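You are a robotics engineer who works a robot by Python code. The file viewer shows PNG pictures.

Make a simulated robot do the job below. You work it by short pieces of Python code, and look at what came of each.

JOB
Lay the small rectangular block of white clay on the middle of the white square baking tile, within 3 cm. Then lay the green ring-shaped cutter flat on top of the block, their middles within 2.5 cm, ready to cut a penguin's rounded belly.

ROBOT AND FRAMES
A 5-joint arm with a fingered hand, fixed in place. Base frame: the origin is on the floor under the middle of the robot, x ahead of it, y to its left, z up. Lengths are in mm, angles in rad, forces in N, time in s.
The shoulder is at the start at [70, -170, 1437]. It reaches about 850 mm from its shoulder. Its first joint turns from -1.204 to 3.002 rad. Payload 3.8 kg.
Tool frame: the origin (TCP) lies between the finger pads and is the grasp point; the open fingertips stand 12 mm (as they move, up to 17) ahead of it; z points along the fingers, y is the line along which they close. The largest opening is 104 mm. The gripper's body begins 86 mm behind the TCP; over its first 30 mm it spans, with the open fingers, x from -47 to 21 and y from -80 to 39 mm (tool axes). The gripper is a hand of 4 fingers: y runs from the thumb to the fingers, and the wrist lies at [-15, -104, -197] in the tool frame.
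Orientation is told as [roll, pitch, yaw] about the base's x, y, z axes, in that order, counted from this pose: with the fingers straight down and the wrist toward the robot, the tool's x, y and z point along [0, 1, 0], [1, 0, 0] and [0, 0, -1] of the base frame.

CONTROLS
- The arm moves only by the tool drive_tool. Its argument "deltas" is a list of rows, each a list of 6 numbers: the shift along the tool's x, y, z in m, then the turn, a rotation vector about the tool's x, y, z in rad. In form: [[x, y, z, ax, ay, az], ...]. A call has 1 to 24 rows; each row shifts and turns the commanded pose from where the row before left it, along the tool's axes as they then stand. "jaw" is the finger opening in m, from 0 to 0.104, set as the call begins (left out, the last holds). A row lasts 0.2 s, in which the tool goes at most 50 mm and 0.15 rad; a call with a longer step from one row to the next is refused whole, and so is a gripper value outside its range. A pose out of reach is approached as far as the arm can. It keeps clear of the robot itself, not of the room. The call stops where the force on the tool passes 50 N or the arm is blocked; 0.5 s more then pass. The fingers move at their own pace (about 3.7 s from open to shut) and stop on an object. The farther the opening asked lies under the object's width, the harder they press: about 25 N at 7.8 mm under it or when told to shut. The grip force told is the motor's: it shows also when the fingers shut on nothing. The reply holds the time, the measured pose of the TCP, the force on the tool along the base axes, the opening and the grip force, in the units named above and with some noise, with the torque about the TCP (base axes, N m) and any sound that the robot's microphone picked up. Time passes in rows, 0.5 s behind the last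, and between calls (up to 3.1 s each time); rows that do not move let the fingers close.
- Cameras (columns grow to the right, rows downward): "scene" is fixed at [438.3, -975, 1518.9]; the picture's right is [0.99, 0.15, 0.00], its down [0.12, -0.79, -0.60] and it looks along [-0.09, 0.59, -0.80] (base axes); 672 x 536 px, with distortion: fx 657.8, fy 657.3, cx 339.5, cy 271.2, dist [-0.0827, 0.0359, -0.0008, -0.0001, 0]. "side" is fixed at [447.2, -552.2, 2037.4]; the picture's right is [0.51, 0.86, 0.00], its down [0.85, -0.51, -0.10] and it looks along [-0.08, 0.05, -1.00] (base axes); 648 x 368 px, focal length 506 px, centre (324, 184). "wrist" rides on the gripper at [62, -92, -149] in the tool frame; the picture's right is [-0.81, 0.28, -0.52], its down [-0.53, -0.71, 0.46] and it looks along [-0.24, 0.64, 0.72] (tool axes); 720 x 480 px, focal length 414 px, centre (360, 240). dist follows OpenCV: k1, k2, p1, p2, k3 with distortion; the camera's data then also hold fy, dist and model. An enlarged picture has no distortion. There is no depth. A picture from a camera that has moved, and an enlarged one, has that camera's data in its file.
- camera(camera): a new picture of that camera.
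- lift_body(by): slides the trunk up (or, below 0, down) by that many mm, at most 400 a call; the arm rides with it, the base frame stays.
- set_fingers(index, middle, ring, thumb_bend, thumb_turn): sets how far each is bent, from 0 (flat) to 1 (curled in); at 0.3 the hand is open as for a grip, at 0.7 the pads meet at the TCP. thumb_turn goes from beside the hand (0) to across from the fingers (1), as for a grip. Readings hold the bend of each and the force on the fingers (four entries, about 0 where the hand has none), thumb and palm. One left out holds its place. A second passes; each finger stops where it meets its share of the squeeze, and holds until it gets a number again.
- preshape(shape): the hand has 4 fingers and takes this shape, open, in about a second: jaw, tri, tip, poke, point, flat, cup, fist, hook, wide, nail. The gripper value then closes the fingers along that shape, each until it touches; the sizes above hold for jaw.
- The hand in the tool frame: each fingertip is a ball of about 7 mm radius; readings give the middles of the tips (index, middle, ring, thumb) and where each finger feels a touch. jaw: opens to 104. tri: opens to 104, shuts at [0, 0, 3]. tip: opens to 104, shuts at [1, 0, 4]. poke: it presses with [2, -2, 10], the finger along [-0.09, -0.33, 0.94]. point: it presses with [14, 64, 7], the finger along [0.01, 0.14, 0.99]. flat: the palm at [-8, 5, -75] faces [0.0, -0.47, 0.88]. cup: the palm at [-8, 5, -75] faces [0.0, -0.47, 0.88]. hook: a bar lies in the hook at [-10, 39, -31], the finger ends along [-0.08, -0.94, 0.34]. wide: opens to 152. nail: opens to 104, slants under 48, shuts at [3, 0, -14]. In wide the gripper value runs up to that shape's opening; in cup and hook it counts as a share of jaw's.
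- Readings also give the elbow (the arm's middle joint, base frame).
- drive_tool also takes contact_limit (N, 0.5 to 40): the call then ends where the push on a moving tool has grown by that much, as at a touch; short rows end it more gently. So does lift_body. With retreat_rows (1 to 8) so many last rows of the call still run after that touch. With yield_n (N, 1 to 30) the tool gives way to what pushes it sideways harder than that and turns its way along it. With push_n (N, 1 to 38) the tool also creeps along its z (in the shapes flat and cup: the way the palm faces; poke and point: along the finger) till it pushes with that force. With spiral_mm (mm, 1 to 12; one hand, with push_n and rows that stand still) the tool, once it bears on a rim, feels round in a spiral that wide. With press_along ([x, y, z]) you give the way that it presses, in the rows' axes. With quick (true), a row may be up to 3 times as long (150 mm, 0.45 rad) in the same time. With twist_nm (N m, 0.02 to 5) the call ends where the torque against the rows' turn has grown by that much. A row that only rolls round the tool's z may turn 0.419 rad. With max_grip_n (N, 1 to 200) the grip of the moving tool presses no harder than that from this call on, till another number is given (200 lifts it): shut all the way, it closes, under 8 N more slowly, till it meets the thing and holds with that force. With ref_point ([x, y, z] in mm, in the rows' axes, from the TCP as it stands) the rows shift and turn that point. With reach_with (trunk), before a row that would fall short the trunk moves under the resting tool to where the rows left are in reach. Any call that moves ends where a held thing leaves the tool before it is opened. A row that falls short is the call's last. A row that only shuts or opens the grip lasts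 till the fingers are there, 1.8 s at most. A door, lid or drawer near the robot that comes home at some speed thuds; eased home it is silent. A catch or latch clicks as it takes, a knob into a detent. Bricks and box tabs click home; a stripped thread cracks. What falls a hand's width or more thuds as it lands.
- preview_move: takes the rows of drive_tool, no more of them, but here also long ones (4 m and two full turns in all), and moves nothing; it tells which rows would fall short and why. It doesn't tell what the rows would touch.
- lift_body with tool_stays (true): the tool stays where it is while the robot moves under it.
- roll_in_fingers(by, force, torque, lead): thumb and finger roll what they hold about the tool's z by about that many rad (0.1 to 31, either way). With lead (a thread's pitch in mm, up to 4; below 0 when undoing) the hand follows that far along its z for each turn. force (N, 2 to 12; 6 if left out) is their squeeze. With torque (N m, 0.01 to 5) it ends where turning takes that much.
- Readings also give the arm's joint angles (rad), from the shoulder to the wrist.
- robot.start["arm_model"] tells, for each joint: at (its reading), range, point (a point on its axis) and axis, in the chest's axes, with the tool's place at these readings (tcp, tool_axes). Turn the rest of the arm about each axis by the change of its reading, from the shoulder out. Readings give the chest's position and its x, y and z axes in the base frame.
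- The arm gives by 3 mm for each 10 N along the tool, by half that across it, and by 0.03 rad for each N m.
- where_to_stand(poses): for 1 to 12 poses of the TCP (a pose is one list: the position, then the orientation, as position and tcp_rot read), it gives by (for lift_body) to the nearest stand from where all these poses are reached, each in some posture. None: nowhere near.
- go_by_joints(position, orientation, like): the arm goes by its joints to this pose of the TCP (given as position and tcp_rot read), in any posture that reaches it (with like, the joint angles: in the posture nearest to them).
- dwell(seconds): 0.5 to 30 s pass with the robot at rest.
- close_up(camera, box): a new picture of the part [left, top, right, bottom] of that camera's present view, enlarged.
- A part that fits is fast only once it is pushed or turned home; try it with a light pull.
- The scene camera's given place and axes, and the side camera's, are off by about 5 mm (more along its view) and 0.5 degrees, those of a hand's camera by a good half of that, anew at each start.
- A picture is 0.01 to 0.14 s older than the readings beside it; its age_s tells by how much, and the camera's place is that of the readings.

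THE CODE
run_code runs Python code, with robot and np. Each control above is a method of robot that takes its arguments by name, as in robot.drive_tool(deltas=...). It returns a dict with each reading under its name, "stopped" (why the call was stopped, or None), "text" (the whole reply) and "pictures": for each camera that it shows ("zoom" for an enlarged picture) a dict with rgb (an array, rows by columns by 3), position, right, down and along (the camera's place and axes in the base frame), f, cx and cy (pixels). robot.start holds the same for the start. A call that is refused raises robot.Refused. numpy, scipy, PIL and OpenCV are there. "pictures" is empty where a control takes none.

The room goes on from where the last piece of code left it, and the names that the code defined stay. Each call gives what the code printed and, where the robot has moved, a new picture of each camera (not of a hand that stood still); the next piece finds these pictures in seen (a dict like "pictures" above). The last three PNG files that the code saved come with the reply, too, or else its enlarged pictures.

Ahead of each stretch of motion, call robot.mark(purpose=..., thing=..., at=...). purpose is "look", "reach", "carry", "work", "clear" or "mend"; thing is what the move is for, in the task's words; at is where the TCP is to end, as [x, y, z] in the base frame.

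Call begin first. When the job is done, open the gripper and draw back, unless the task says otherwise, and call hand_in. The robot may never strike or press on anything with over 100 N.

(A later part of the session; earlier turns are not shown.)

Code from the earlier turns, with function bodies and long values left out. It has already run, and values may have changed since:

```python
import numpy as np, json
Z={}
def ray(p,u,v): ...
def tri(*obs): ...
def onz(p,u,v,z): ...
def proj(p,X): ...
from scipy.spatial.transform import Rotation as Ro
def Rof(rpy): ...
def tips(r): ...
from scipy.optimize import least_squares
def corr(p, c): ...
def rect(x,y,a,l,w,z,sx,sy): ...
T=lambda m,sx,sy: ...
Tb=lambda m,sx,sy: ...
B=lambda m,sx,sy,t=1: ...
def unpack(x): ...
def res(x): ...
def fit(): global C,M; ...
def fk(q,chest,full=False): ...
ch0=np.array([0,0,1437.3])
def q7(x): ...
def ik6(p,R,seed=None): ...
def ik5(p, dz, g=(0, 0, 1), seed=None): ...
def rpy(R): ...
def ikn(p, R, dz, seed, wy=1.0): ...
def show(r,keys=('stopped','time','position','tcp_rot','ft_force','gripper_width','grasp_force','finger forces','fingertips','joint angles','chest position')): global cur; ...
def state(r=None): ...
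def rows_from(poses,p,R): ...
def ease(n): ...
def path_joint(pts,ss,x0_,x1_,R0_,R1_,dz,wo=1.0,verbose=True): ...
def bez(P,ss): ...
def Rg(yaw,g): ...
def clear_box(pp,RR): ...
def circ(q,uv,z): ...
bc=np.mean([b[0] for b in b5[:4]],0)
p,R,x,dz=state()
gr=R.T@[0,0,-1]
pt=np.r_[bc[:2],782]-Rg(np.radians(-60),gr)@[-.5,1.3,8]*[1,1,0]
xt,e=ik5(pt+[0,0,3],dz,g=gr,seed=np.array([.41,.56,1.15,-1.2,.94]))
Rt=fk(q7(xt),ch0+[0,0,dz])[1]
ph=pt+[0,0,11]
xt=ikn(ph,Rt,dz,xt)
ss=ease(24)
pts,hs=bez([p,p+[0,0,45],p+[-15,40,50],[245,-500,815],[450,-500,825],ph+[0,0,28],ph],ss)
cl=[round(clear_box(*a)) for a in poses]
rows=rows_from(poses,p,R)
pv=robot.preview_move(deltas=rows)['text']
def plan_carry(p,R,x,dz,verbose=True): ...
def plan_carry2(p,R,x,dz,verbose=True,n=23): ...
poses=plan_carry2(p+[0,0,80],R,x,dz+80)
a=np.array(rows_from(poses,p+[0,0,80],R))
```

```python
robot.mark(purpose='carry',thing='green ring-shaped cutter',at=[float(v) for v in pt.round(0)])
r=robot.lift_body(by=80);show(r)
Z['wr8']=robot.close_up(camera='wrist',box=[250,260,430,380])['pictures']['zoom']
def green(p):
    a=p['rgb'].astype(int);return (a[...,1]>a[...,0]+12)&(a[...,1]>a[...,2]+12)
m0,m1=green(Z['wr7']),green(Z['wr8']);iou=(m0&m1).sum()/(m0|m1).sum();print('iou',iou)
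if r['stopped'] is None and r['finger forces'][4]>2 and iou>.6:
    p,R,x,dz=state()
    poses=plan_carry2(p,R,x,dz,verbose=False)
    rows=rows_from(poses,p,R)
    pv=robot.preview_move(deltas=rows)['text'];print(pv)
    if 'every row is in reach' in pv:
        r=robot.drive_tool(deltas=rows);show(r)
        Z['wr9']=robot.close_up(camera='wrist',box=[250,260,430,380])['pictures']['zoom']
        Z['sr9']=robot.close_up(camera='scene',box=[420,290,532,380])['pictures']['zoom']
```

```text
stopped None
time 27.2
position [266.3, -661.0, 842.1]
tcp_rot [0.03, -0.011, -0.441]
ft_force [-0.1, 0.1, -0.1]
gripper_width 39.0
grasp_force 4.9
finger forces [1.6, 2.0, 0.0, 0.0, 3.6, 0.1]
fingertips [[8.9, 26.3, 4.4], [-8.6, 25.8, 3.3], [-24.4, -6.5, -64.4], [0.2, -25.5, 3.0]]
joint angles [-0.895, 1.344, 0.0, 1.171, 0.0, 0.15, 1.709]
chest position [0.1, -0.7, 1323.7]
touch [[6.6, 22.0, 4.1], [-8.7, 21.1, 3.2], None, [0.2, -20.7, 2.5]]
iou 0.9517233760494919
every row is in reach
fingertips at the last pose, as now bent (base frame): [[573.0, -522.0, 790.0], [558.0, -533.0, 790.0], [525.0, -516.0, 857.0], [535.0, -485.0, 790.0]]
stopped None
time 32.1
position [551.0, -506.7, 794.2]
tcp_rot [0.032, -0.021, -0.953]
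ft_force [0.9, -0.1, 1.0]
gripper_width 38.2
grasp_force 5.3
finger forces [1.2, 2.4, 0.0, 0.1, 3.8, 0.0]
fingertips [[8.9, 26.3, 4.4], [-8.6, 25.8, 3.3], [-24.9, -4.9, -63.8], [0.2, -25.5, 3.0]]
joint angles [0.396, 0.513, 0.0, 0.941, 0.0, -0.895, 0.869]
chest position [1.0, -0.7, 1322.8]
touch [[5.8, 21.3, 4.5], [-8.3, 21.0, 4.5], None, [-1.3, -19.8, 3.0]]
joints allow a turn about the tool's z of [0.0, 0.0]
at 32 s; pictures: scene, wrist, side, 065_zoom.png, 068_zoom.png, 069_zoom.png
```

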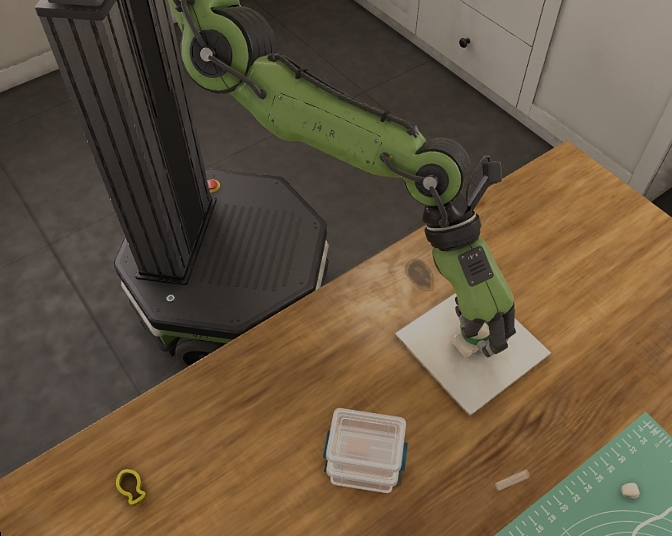

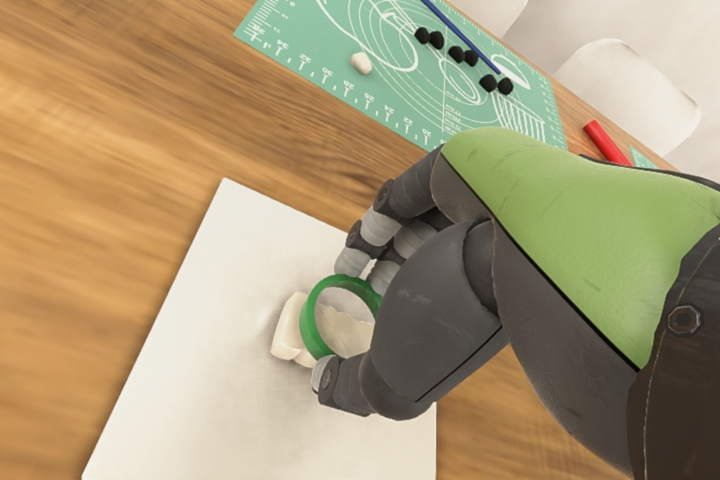

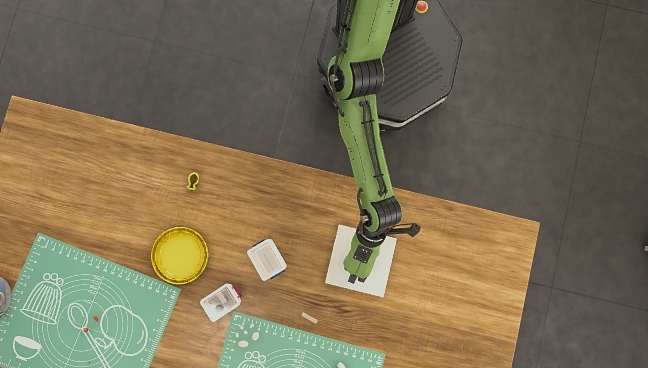

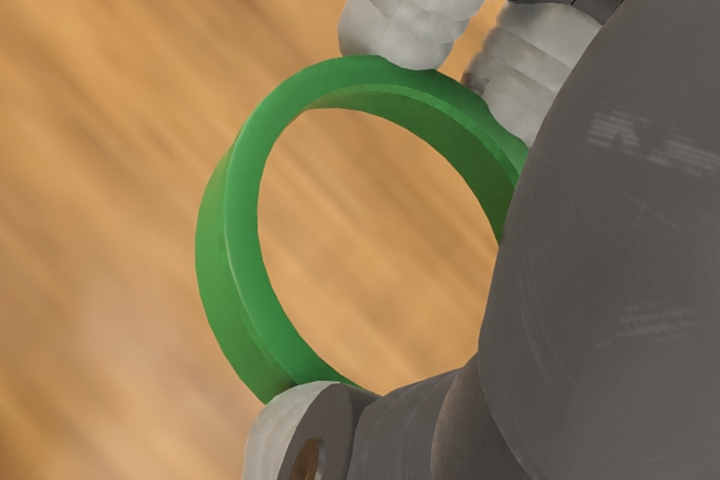

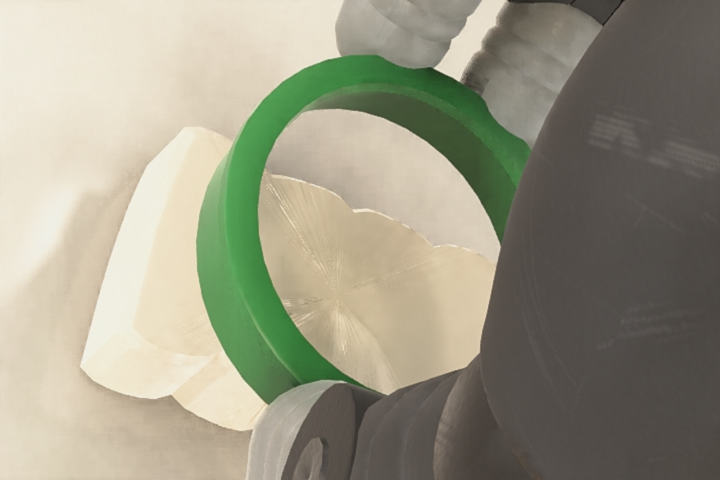

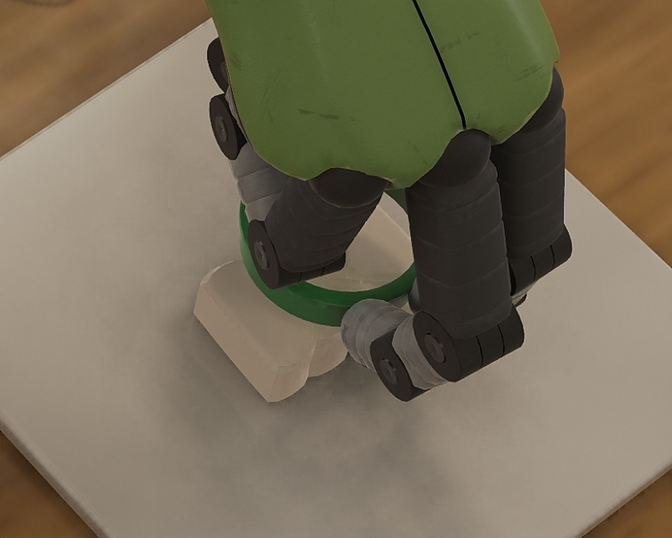

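```python
q=corr(Z['wr9'],C['w'])
bm=tri((q,337,303),(corr(Z['sb5'],C['s']),345,212),(corr(Z['tb5'],C['t']),327,184));print(bm,onz(q,337,303,769.5))
zr=759.5+794.2-762.5
rc=circ(q,[(355,55),(280,85),(225,200),(238,290),(290,375),(528,150),(470,88)],zr);print(rc,circ(q,[(370,85),(290,122),(259,215),(290,315),(345,375),(510,175)],zr))
print(circ(corr(Z['sr9'],C['s']),[(240,222),(300,296),(335,305),(395,188)],zr))
p,R,x,dz=state()
off=(bc[:2]+onz(q,337,303,769.5)[:2]+[.2,-.4])/2-rc[0][:2];print(off)
if np.linalg.norm(off)<3:
    d=R.T@np.r_[off,-14.5]/1000
    rows=[[float(v) for v in d*k]+[0,0,0] for k in (.25,.25,.15,.09,.07,.07,.06,.06)]
    robot.mark(purpose='carry',thing='green ring-shaped cutter',at=[float(round(p[0]+off[0])),float(round(p[1]+off[1])),782.])
    r=robot.drive_tool(deltas=rows,contact_limit=1.8);show(r)
    Z['wr10']=robot.close_up(camera='wrist',box=[250,260,430,380])['pictures']['zoom']
    Z['sr10']=robot.close_up(camera='scene',box=[420,290,532,380])['pictures']['zoom']
```

```text
(array([ 550.6, -508.2,  770.9]), [0.3, 0.4, 0.6]) [ 550.63554698 -509.43666743  769.5       ]
(array([ 551.9, -507.8,   22.1]), np.float64(0.32)) (array([ 552.2, -507.5,   17.8]), np.float64(0.37))
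(array([ 549.4, -508.7,   19.3]), np.float64(0.21))
[-0.98222651 -1.14333372]
stopped None
time 34.9
position [548.7, -508.9, 778.5]
tcp_rot [0.032, -0.01, -0.949]
ft_force [0.2, -0.2, 0.3]
gripper_width 34.5
grasp_force 3.4
finger forces [0.6, 2.4, 0.1, 0.0, 3.7, 0.1]
fingertips [[9.1, 25.3, 4.3], [-8.6, 25.8, 3.3], [-25.0, -6.3, -62.5], [-0.5, -25.0, 3.0]]
joint angles [0.419, 0.503, 0.0, 0.853, 0.0, -0.831, 0.855]
chest position [1.0, -0.6, 1322.8]
touch [[5.3, 19.3, 5.1], [-7.9, 20.6, 3.7], None, [-1.4, -19.8, 3.3]]
joints allow a turn about the tool's z of [0.0, 0.0]
at 35 s; pictures: scene, wrist, side, 072_zoom.png, 073_zoom.png
```

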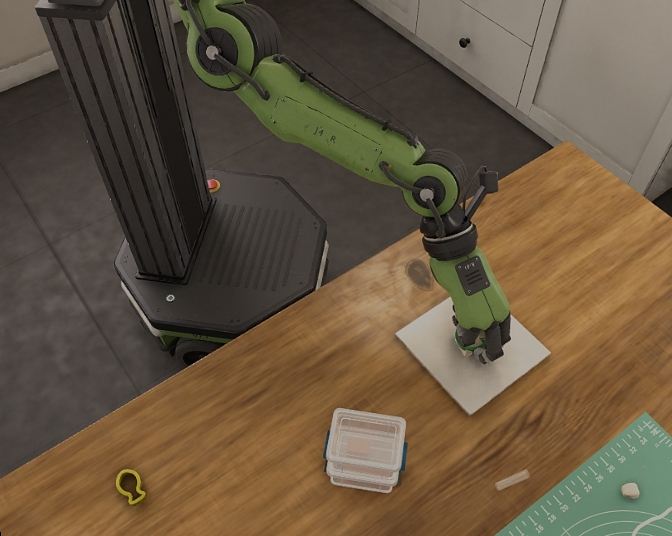

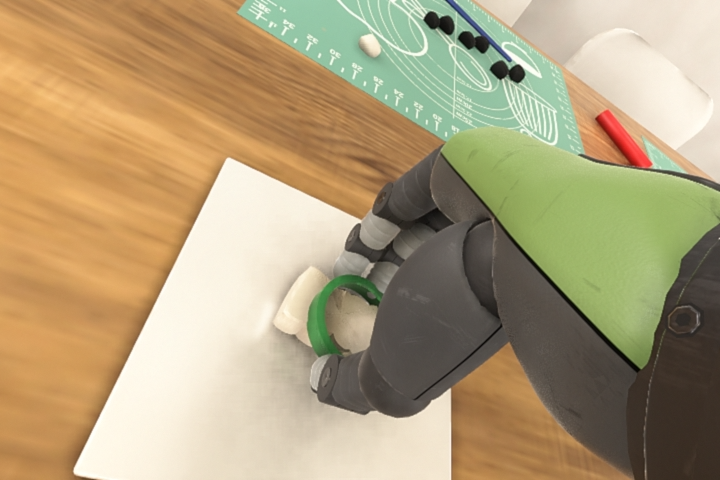

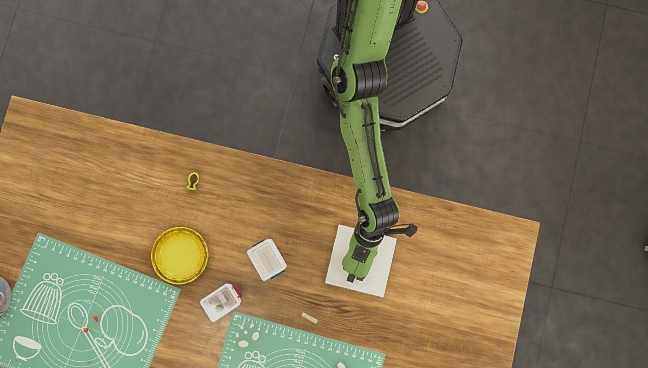

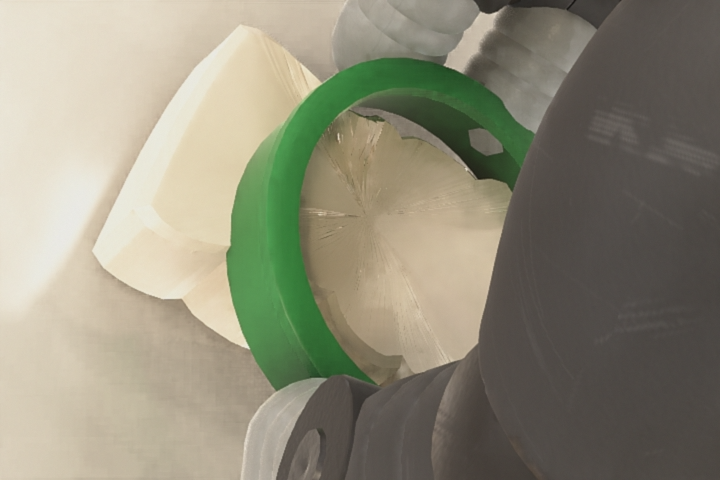

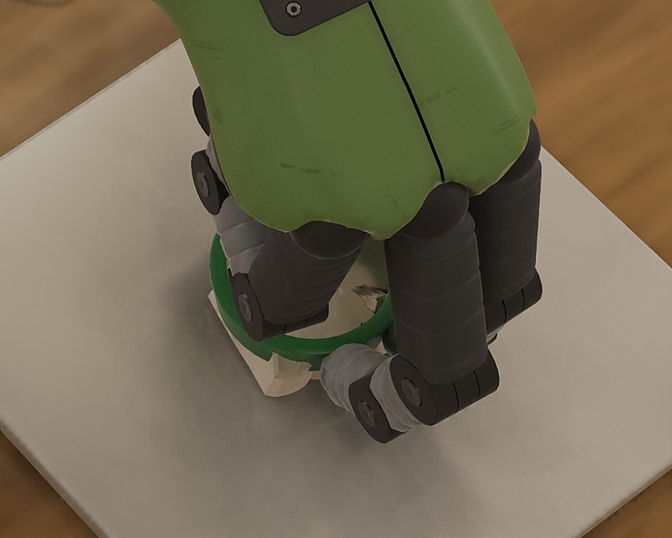

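```python
q=corr(Z['wr10'],C['w']);s10=corr(Z['sr10'],C['s']);s9=corr(Z['sr9'],C['s']);q9=corr(Z['wr9'],C['w'])
print('block mid',onz(q,372,215,770.5),tri((q,372,215),(s10,383,293)))
print('corner bottom now',onz(q,93,250,756),'before',onz(q9,80,367,756))
print('corner top now',onz(q,243,25,769),'before',onz(q9,187,127,769))
print('scene corner now',onz(s10,272,397,756),onz(s10,208,295,756),'before',onz(s9,270,402,756),onz(s9,194,313,756))
for zr in (774,775.5,777,779):
    print(zr,circ(q,[(400,57),(315,90),(265,220),(280,315),(325,378),(533,135),(480,85)],zr),circ(q,[(405,88),(330,125),(300,215),(320,310),(375,382),(515,165)],zr),
     circ(s10,[(210,262),(222,305),(280,350),(330,354),(385,325)],zr))
Z['a']=robot.close_up(camera='wrist',box=[285,265,405,345])['pictures']['zoom']
Z['b']=robot.close_up(camera='scene',box=[440,320,510,376])['pictures']['zoom']
Z['c']=robot.close_up(camera='side',box=[320,238,401,284])['pictures']['zoom']
```

```text
block mid [ 554.35440269 -511.67035052  770.5       ] (array([ 559.5, -511.5,  771.9]), [5.3, 5.3])
corner bottom now [ 566.97649408 -486.7455494   756.        ] before [ 559.87125063 -483.0799704   756.        ]
corner top now [ 581.19142796 -510.50355003  769.        ] before [ 578.15353078 -503.81923834  769.        ]
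scene corner now [ 543.29137075 -532.4235913   756.        ] [ 527.87328025 -507.96209798  756.        ] before [ 542.89272505 -533.77304546  756.        ] [ 524.9316187 -513.2070791  756.       ]
774 (array([ 548.3, -515. ,   21.8]), np.float64(0.88)) (array([ 548.2, -514.5,   17.4]), np.float64(1.42)) (array([ 546.9, -510.2,   21. ]), np.float64(0.11))
775.5 (array([ 548.2, -513.9,   21.6]), np.float64(0.87)) (array([ 548.1, -513.4,   17.3]), np.float64(1.4)) (array([ 546.7, -511.1,   21. ]), np.float64(0.11))
777 (array([ 548.1, -512.8,   21.4]), np.float64(0.87)) (array([ 548.1, -512.3,   17.1]), np.float64(1.39)) (array([ 546.5, -512.1,   21. ]), np.float64(0.11))
779 (array([ 548. , -511.4,   21.1]), np.float64(0.85)) (array([ 547.9, -510.9,   16.9]), np.float64(1.37)) (array([ 546.2, -513.3,   20.9]), np.float64(0.11))
at 39 s; pictures: 075_zoom.png, 076_zoom.png, 077_zoom.png
```

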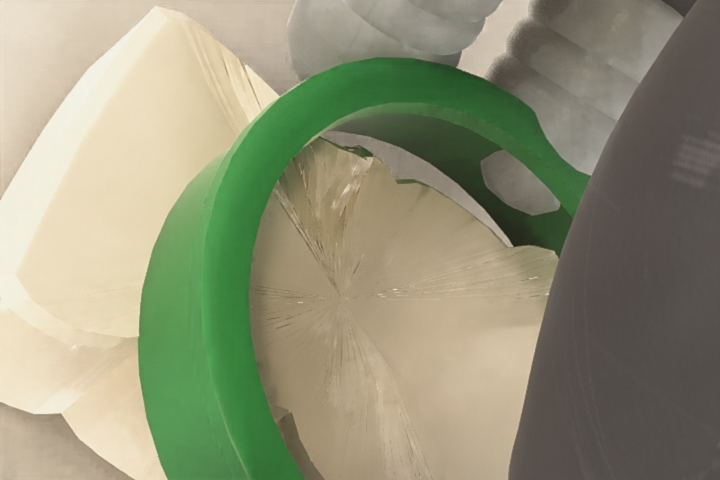

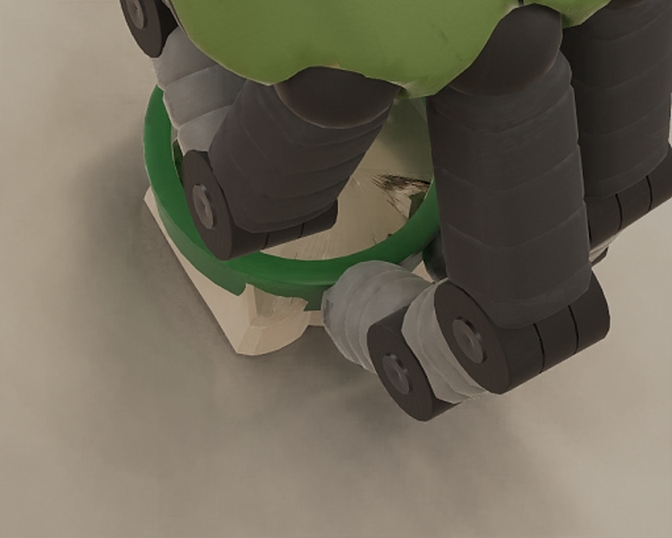

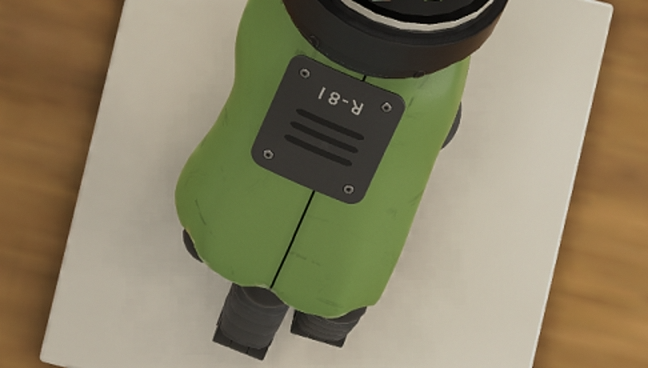

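```python
p,R,x,dz=state()
d=R.T@np.array([0,0,4.0])/1000
robot.mark(purpose='mend',thing='green ring-shaped cutter',at=[549.,-509.,783.])
r=robot.drive_tool(deltas=[[float(v) for v in d*k]+[0,0,0] for k in (.3,.4,.3)],max_grip_n=3);show(r)
Z['wr11']=robot.close_up(camera='wrist',box=[250,260,430,380])['pictures']['zoom']
Z['sr11']=robot.close_up(camera='scene',box=[420,290,532,380])['pictures']['zoom']
```

```text
stopped None
time 39.7
position [547.9, -507.6, 782.8]
tcp_rot [0.03, -0.013, -0.95]
ft_force [0.5, 0.5, 0.4]
gripper_width 35.3
grasp_force 2.8
finger forces [0.6, 2.7, 0.0, 0.0, 3.3, 0.0]
fingertips [[8.6, 23.5, 4.5], [-8.6, 25.8, 3.3], [-25.1, -5.7, -60.9], [1.1, -25.6, 2.7]]
joint angles [0.408, 0.506, 0.0, 0.88, 0.0, -0.85, 0.86]
chest position [1.1, -0.6, 1322.8]
touch [[6.7, 19.9, 5.1], [-8.0, 20.8, 3.4], None, [-0.1, -20.6, 3.3]]
joints allow a turn about the tool's z of [0.0, 0.0]
at 40 s; pictures: scene, wrist, side, 079_zoom.png, 080_zoom.png
```

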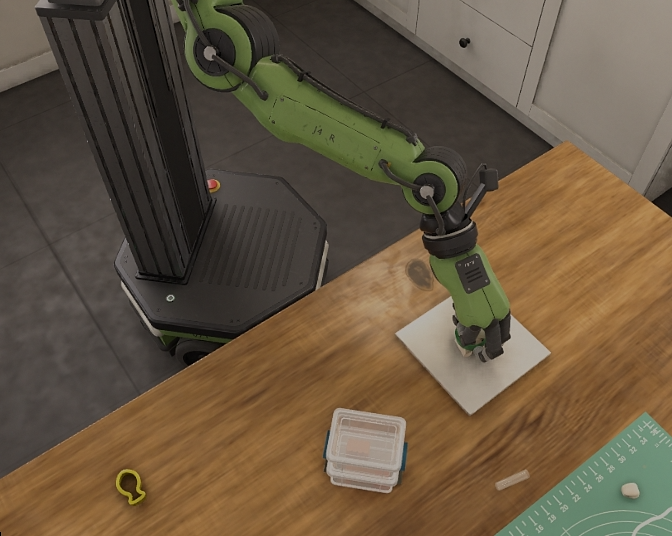

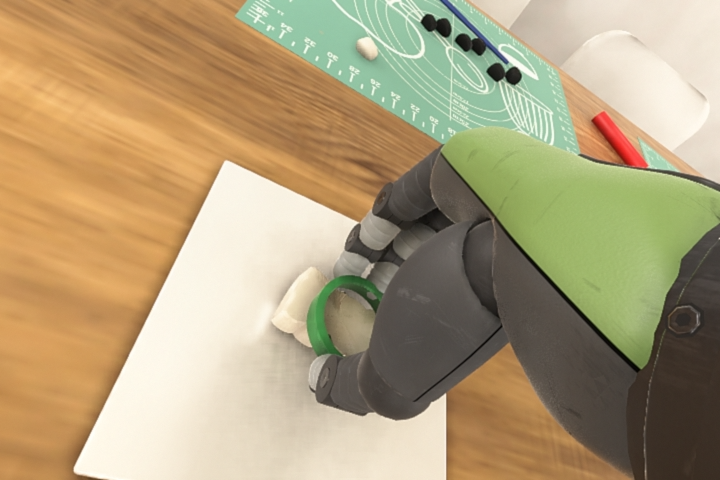

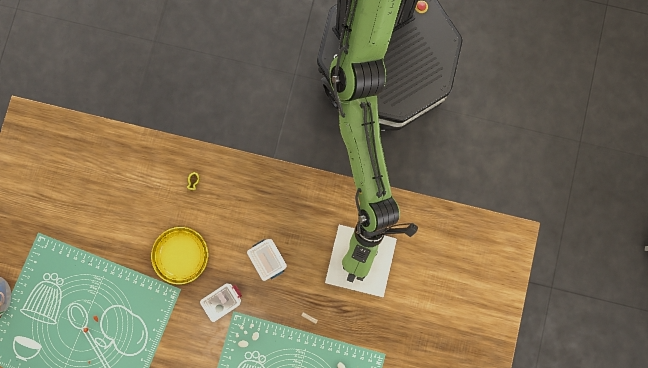

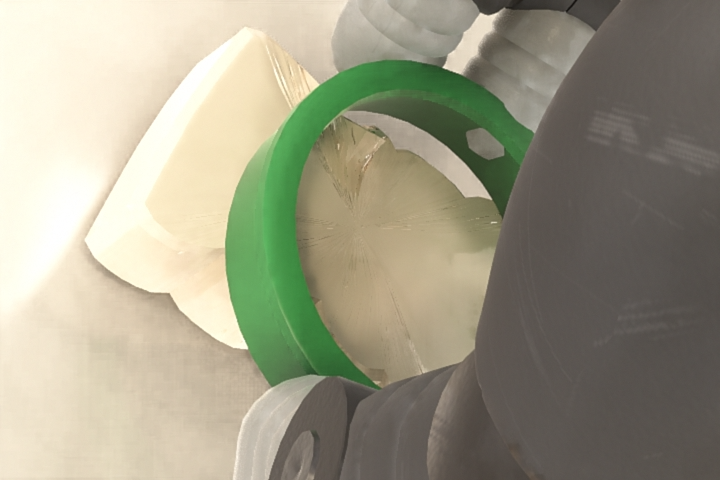

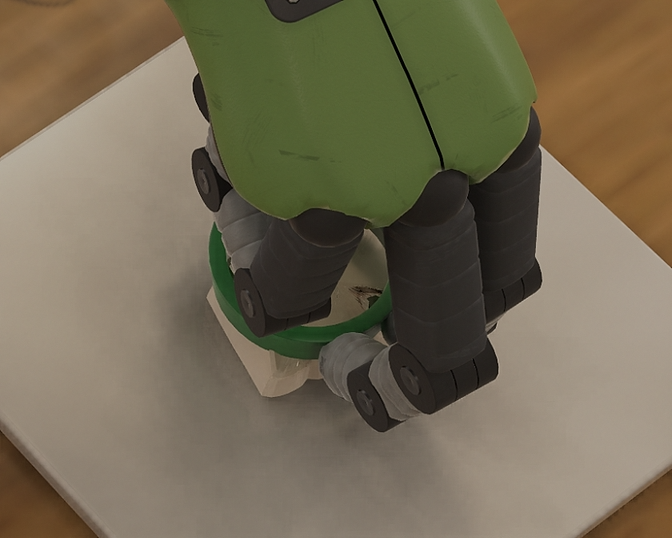

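```python
robot.mark(purpose='clear',thing='green ring-shaped cutter',at=[548.,-508.,783.])
r=robot.drive_tool(deltas=[[0]*6],jaw=0.064);show(r)
Z['wr12']=robot.close_up(camera='wrist',box=[250,260,430,380])['pictures']['zoom']
Z['sr12']=robot.close_up(camera='scene',box=[420,290,532,380])['pictures']['zoom']
```

```text
stopped None
time 41.5
position [547.8, -507.6, 782.8]
tcp_rot [0.03, -0.014, -0.949]
ft_force [0.3, -0.6, 0.2]
gripper_width 62.0
grasp_force 0.1
finger forces [0.0, 0.0, 0.1, 0.1, 0.0, 0.0]
fingertips [[8.9, 38.3, 4.0], [-8.3, 38.4, 4.1], [-24.7, -7.1, -55.8], [0.4, -40.3, 3.1]]
joint angles [0.41, 0.506, 0.0, 0.88, 0.0, -0.85, 0.86]
chest position [1.0, -0.6, 1322.8]
mean force [0.41, -0.03, 0.14]
joints allow a turn about the tool's z of [0.0, 0.0]
at 42 s; pictures: scene, wrist, side, 083_zoom.png, 084_zoom.png
```

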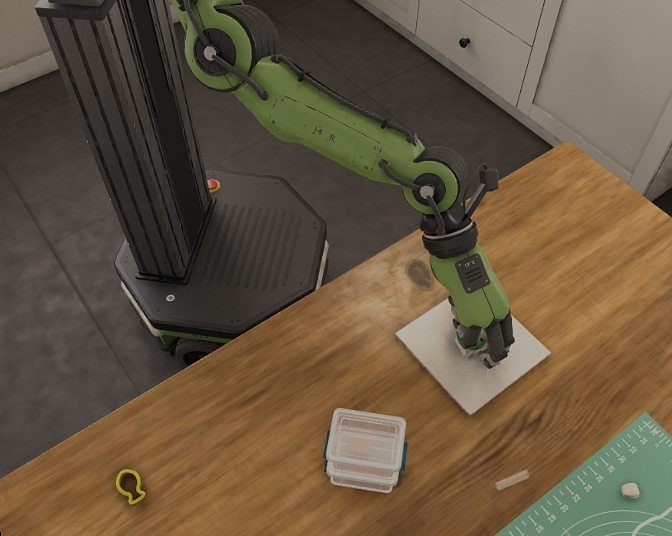

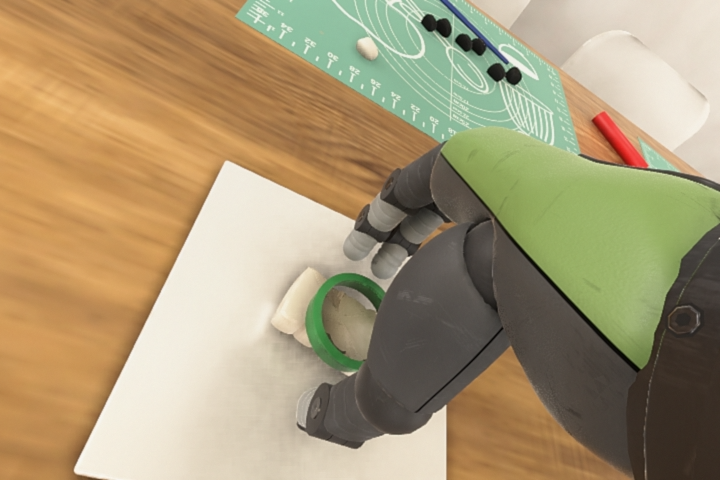

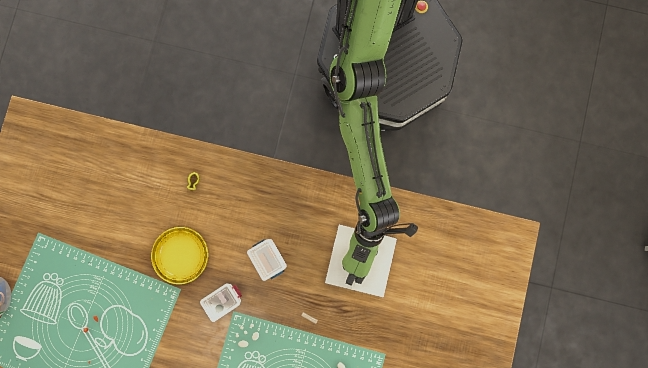

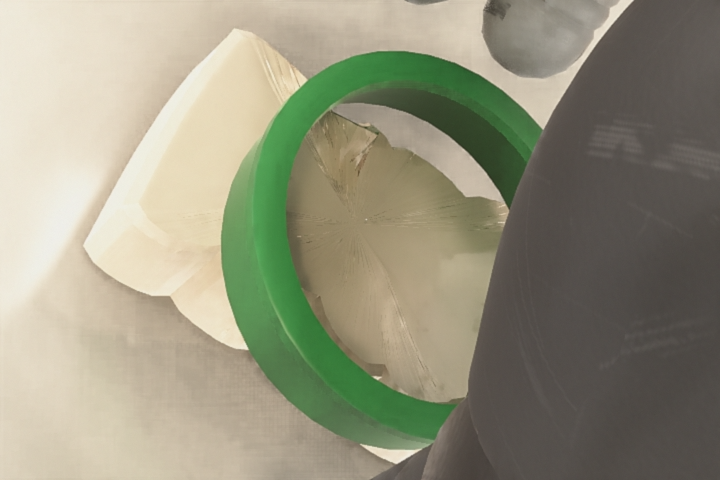

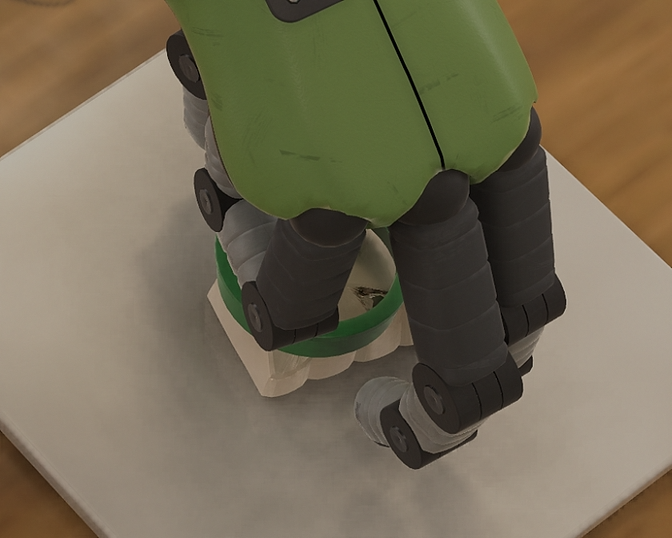

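```python
p,R,x,dz=state()
pe=np.array([500,-450,885.])
xe=ikn(pe,R,dz,x);Re=fk(q7(xe),ch0+[0,0,dz])[1]
ss=ease(11)
pts,hs=bez([p,p+[0,0,45],p+[-5,6,75],pe],ss)
poses=path_joint(pts,ss,x,xe,R,Re,dz,wo=3)
rows=rows_from(poses,p,R)
pv=robot.preview_move(deltas=rows)['text'];print(pv)
if 'every row is in reach' in pv:
    robot.mark(purpose='clear',thing='green ring-shaped cutter',at=[500.,-450.,885.])
    r=robot.drive_tool(deltas=rows);show(r)
    Z['sF']=robot.close_up(camera='scene',box=[430,308,514,375])['pictures']['zoom']
    Z['tF']=robot.close_up(camera='side',box=[307,230,415,291])['pictures']['zoom']
    u,v=proj(robot.camera(camera='wrist')['pictures']['wrist'],[552,-510,770])
    Z['wF']=robot.close_up(camera='wrist',box=[int(u-75),int(v-50),int(u+75),int(v+50)])['pictures']['zoom']
```

```text
[ 548. -508.  786.] [  1.6  -0.9 -54.5] [ 0.4   0.51  0.9  -0.86  0.86]
[ 548. -507.  794.] [  1.4  -1.2 -54.6] [ 0.39  0.52  0.94 -0.9   0.87]
[ 547. -507.  807.] [  1.1  -1.6 -54.8] [ 0.37  0.53  1.02 -0.95  0.88]
[ 545. -504.  823.] [  0.8  -2.2 -55.1] [ 0.34  0.54  1.11 -1.02  0.89]
[ 540. -498.  840.] [  0.4  -2.7 -55.4] [ 0.31  0.55  1.22 -1.1   0.91]
[ 532. -489.  855.] [  0.2  -3.1 -55.5] [ 0.27  0.57  1.33 -1.18  0.94]
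[ 523. -478.  867.] [  0.   -3.3 -55.6] [ 0.23  0.57  1.43 -1.25  0.96]
[ 514. -467.  875.] [ -0.1  -3.3 -55.6] [ 0.19  0.58  1.52 -1.3   0.98]
[ 506. -458.  881.] [ -0.1  -3.3 -55.6] [ 0.16  0.58  1.58 -1.34  0.99]
[ 502. -452.  884.] [ -0.   -3.2 -55.6] [ 0.15  0.58  1.62 -1.37  1.  ]
[ 500. -450.  885.] [ -0.   -3.2 -55.6] [ 0.14  0.58  1.63 -1.37  1.01]
every row is in reach
fingertips at the last pose, as now bent (base frame): [[531.0, -477.0, 883.0], [516.0, -487.0, 883.0], [475.0, -455.0, 941.0], [479.0, -416.0, 880.0]]
stopped None
time 44.0
position [502.2, -450.6, 885.7]
tcp_rot [0.005, -0.058, -0.97]
ft_force [1.0, -0.4, 1.0]
gripper_width 62.4
grasp_force 0.0
finger forces [0.0, 0.1, 0.1, 0.1, 0.1, 0.0]
fingertips [[8.9, 38.3, 4.0], [-8.3, 38.4, 4.1], [-24.7, -7.1, -55.8], [0.4, -40.3, 3.1]]
joint angles [0.143, 0.583, 0.0, 1.632, 0.0, -1.37, 1.007]
chest position [0.9, -0.6, 1322.8]
joints allow a turn about the tool's z of [0.0, 0.0]
at 44 s; pictures: scene, wrist, side, 088_zoom.png, 089_zoom.png, 091_zoom.png
```

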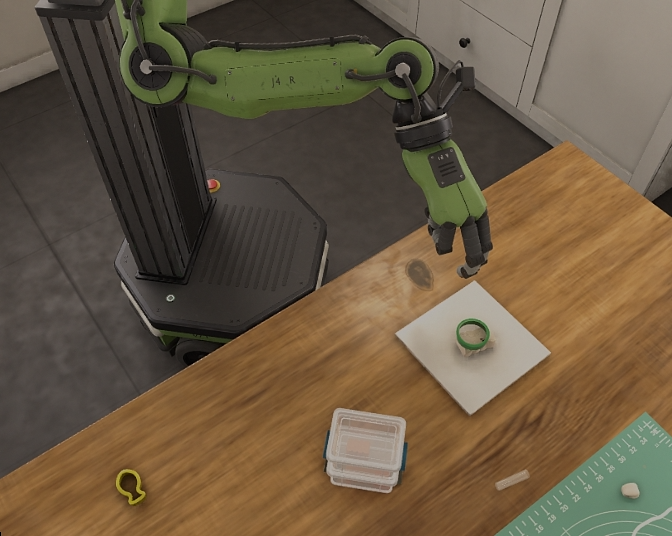

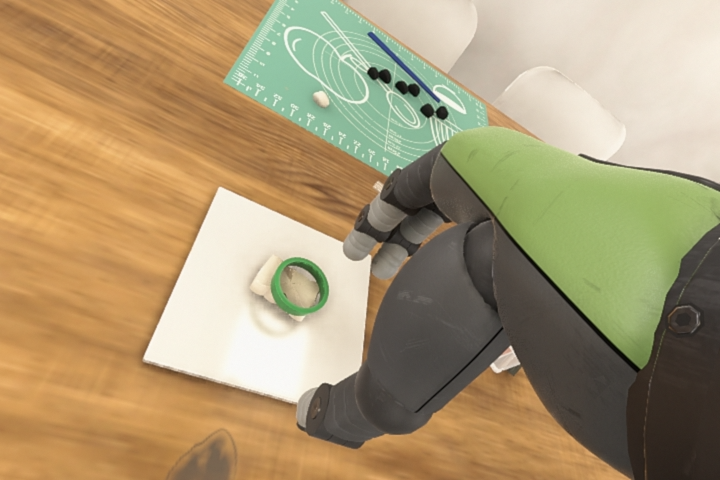

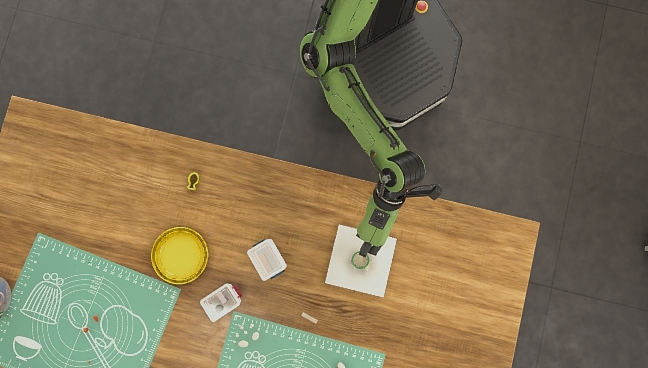

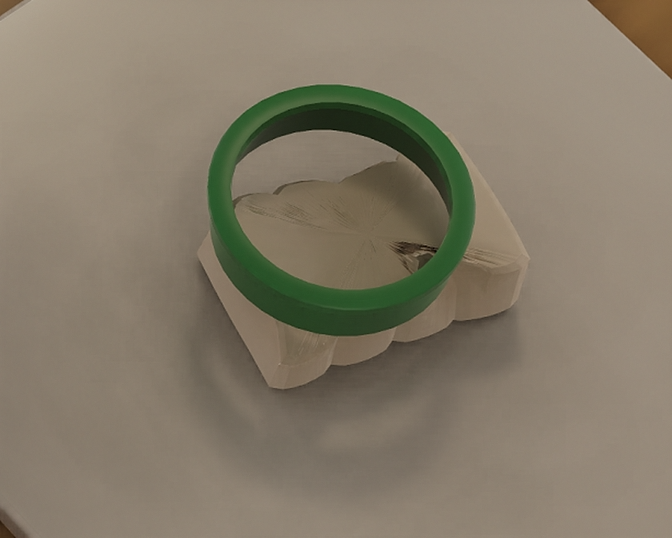

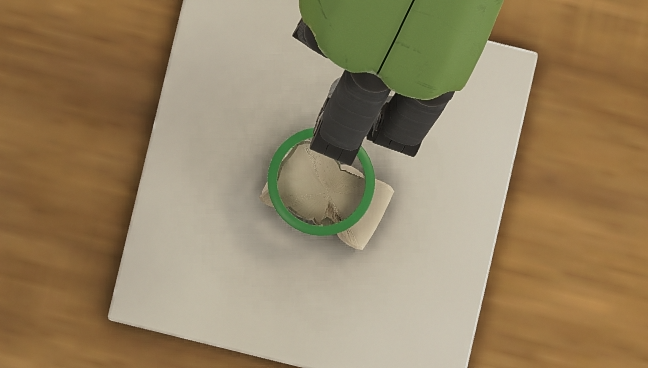

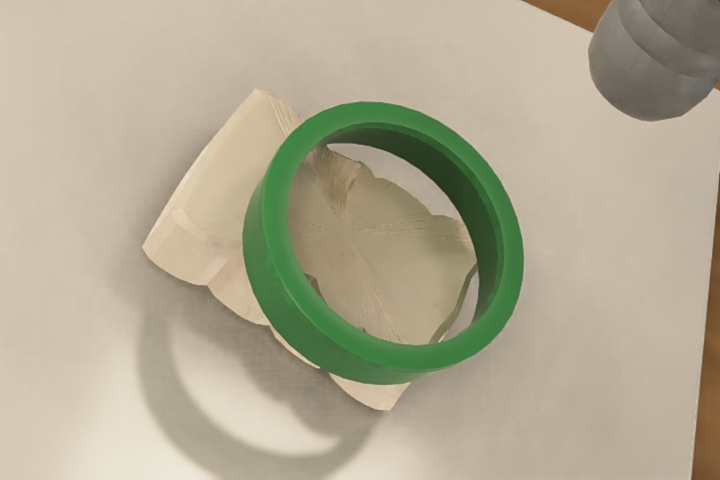

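```python
sF,tF,wF=corr(Z['sF'],C['s']),corr(Z['tF'],C['t']),corr(Z['wF'],C['w'])
O=[(sF,[(330,84),(207,190),(475,205),(350,309),(245,113),(430,120)],0),(sF,[(330,102),(230,190),(452,205),(350,289)],1),
   (tF,[(268,182),(375,182),(322,235)],0),(tF,[(277,182),(366,182),(322,226)],1),
   (wF,[(370,101),(523,260),(260,210),(415,371),(480,152)],0),(wF,[(370,122),(503,255),(288,215),(415,345)],1)]
def f(a):
    n=np.array([a[3],a[4],1]);n/=np.linalg.norm(n);r=[]
    for q,uv,k in O:
        sh=np.r_[a[7:9],0] if q is wF else (np.r_[a[9:11],0] if q is tF else 0)
        for u,v in uv:
            o,d=ray(q,u,v);o=o+sh;X=o+d*((a[:3]-o)@n)/(d@n);r.append(np.linalg.norm(X-a[:3])-a[5+k])
    return np.r_[r,a[7:11]*.15]
s=least_squares(f,np.r_[550,-509,780,0,0,22,18,0,0,0,0]);print(s.x.round(3),np.abs(s.fun).max(),'tilt',np.degrees(np.hypot(*s.x[3:5])))
bm=tri((sF,371,235),(wF,345,229));print(bm,'to tile',np.linalg.norm(bm[0][:2]-[M['tx'],M['ty']]),'to ring',np.linalg.norm(bm[0][:2]-s.x[:2]))
r=robot.dwell(seconds=2)
Z['sG']=robot.close_up(camera='scene',box=[430,308,514,375])['pictures']['zoom']
m0,m1=green(Z['sF']),green(Z['sG']);print((m0&m1).sum()/(m0|m1).sum(),np.argwhere(m0).mean(0),np.argwhere(m1).mean(0))
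```

```text
[ 5.47932e+02 -5.09381e+02  7.82272e+02 -5.70000e-02  0.00000e+00
  2.19120e+01  1.81570e+01 -3.39000e-01  2.26000e-01  2.95000e-01
 -4.60000e-02] 0.31218511553747774 tilt 3.255918205651044
(array([ 554.7, -509.3,  770.9]), [0.1, 0.1]) to tile 2.7341487482826863 to ring 6.76818038001648
0.9946141661009278 [220.22757181 336.05631438] [220.14264319 336.05623128]
at 46 s; pictures: scene, wrist, side, 094_zoom.png
```

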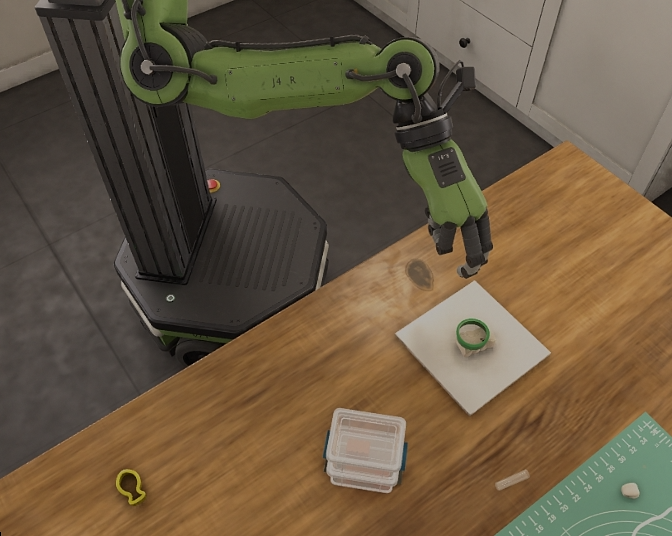

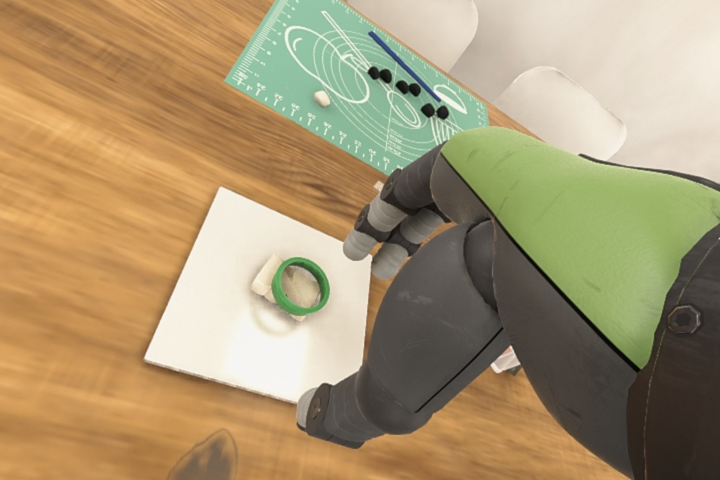

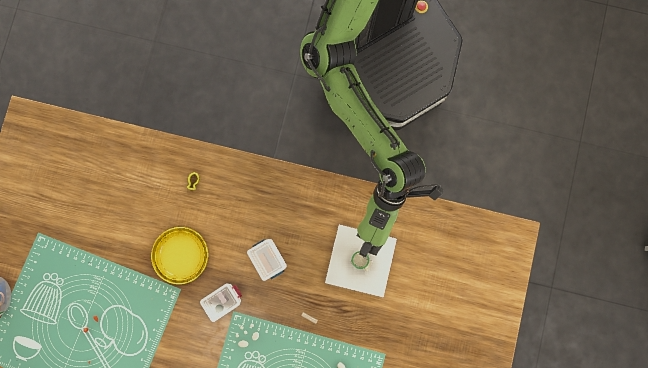

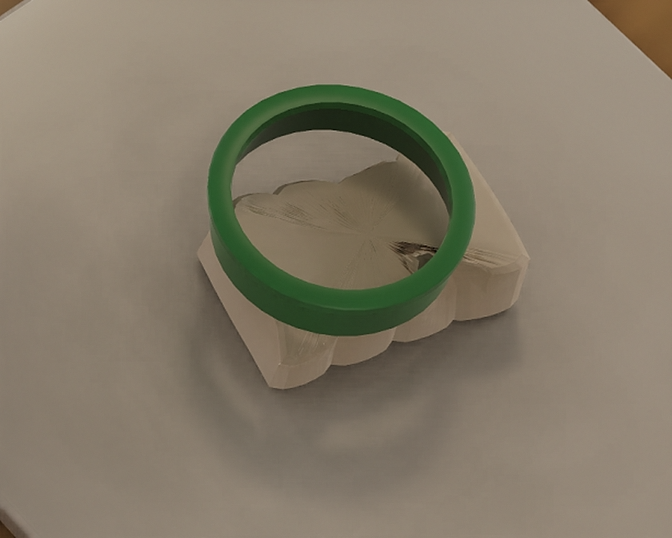

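Request:
hand_in()

```text
Handed in.
```

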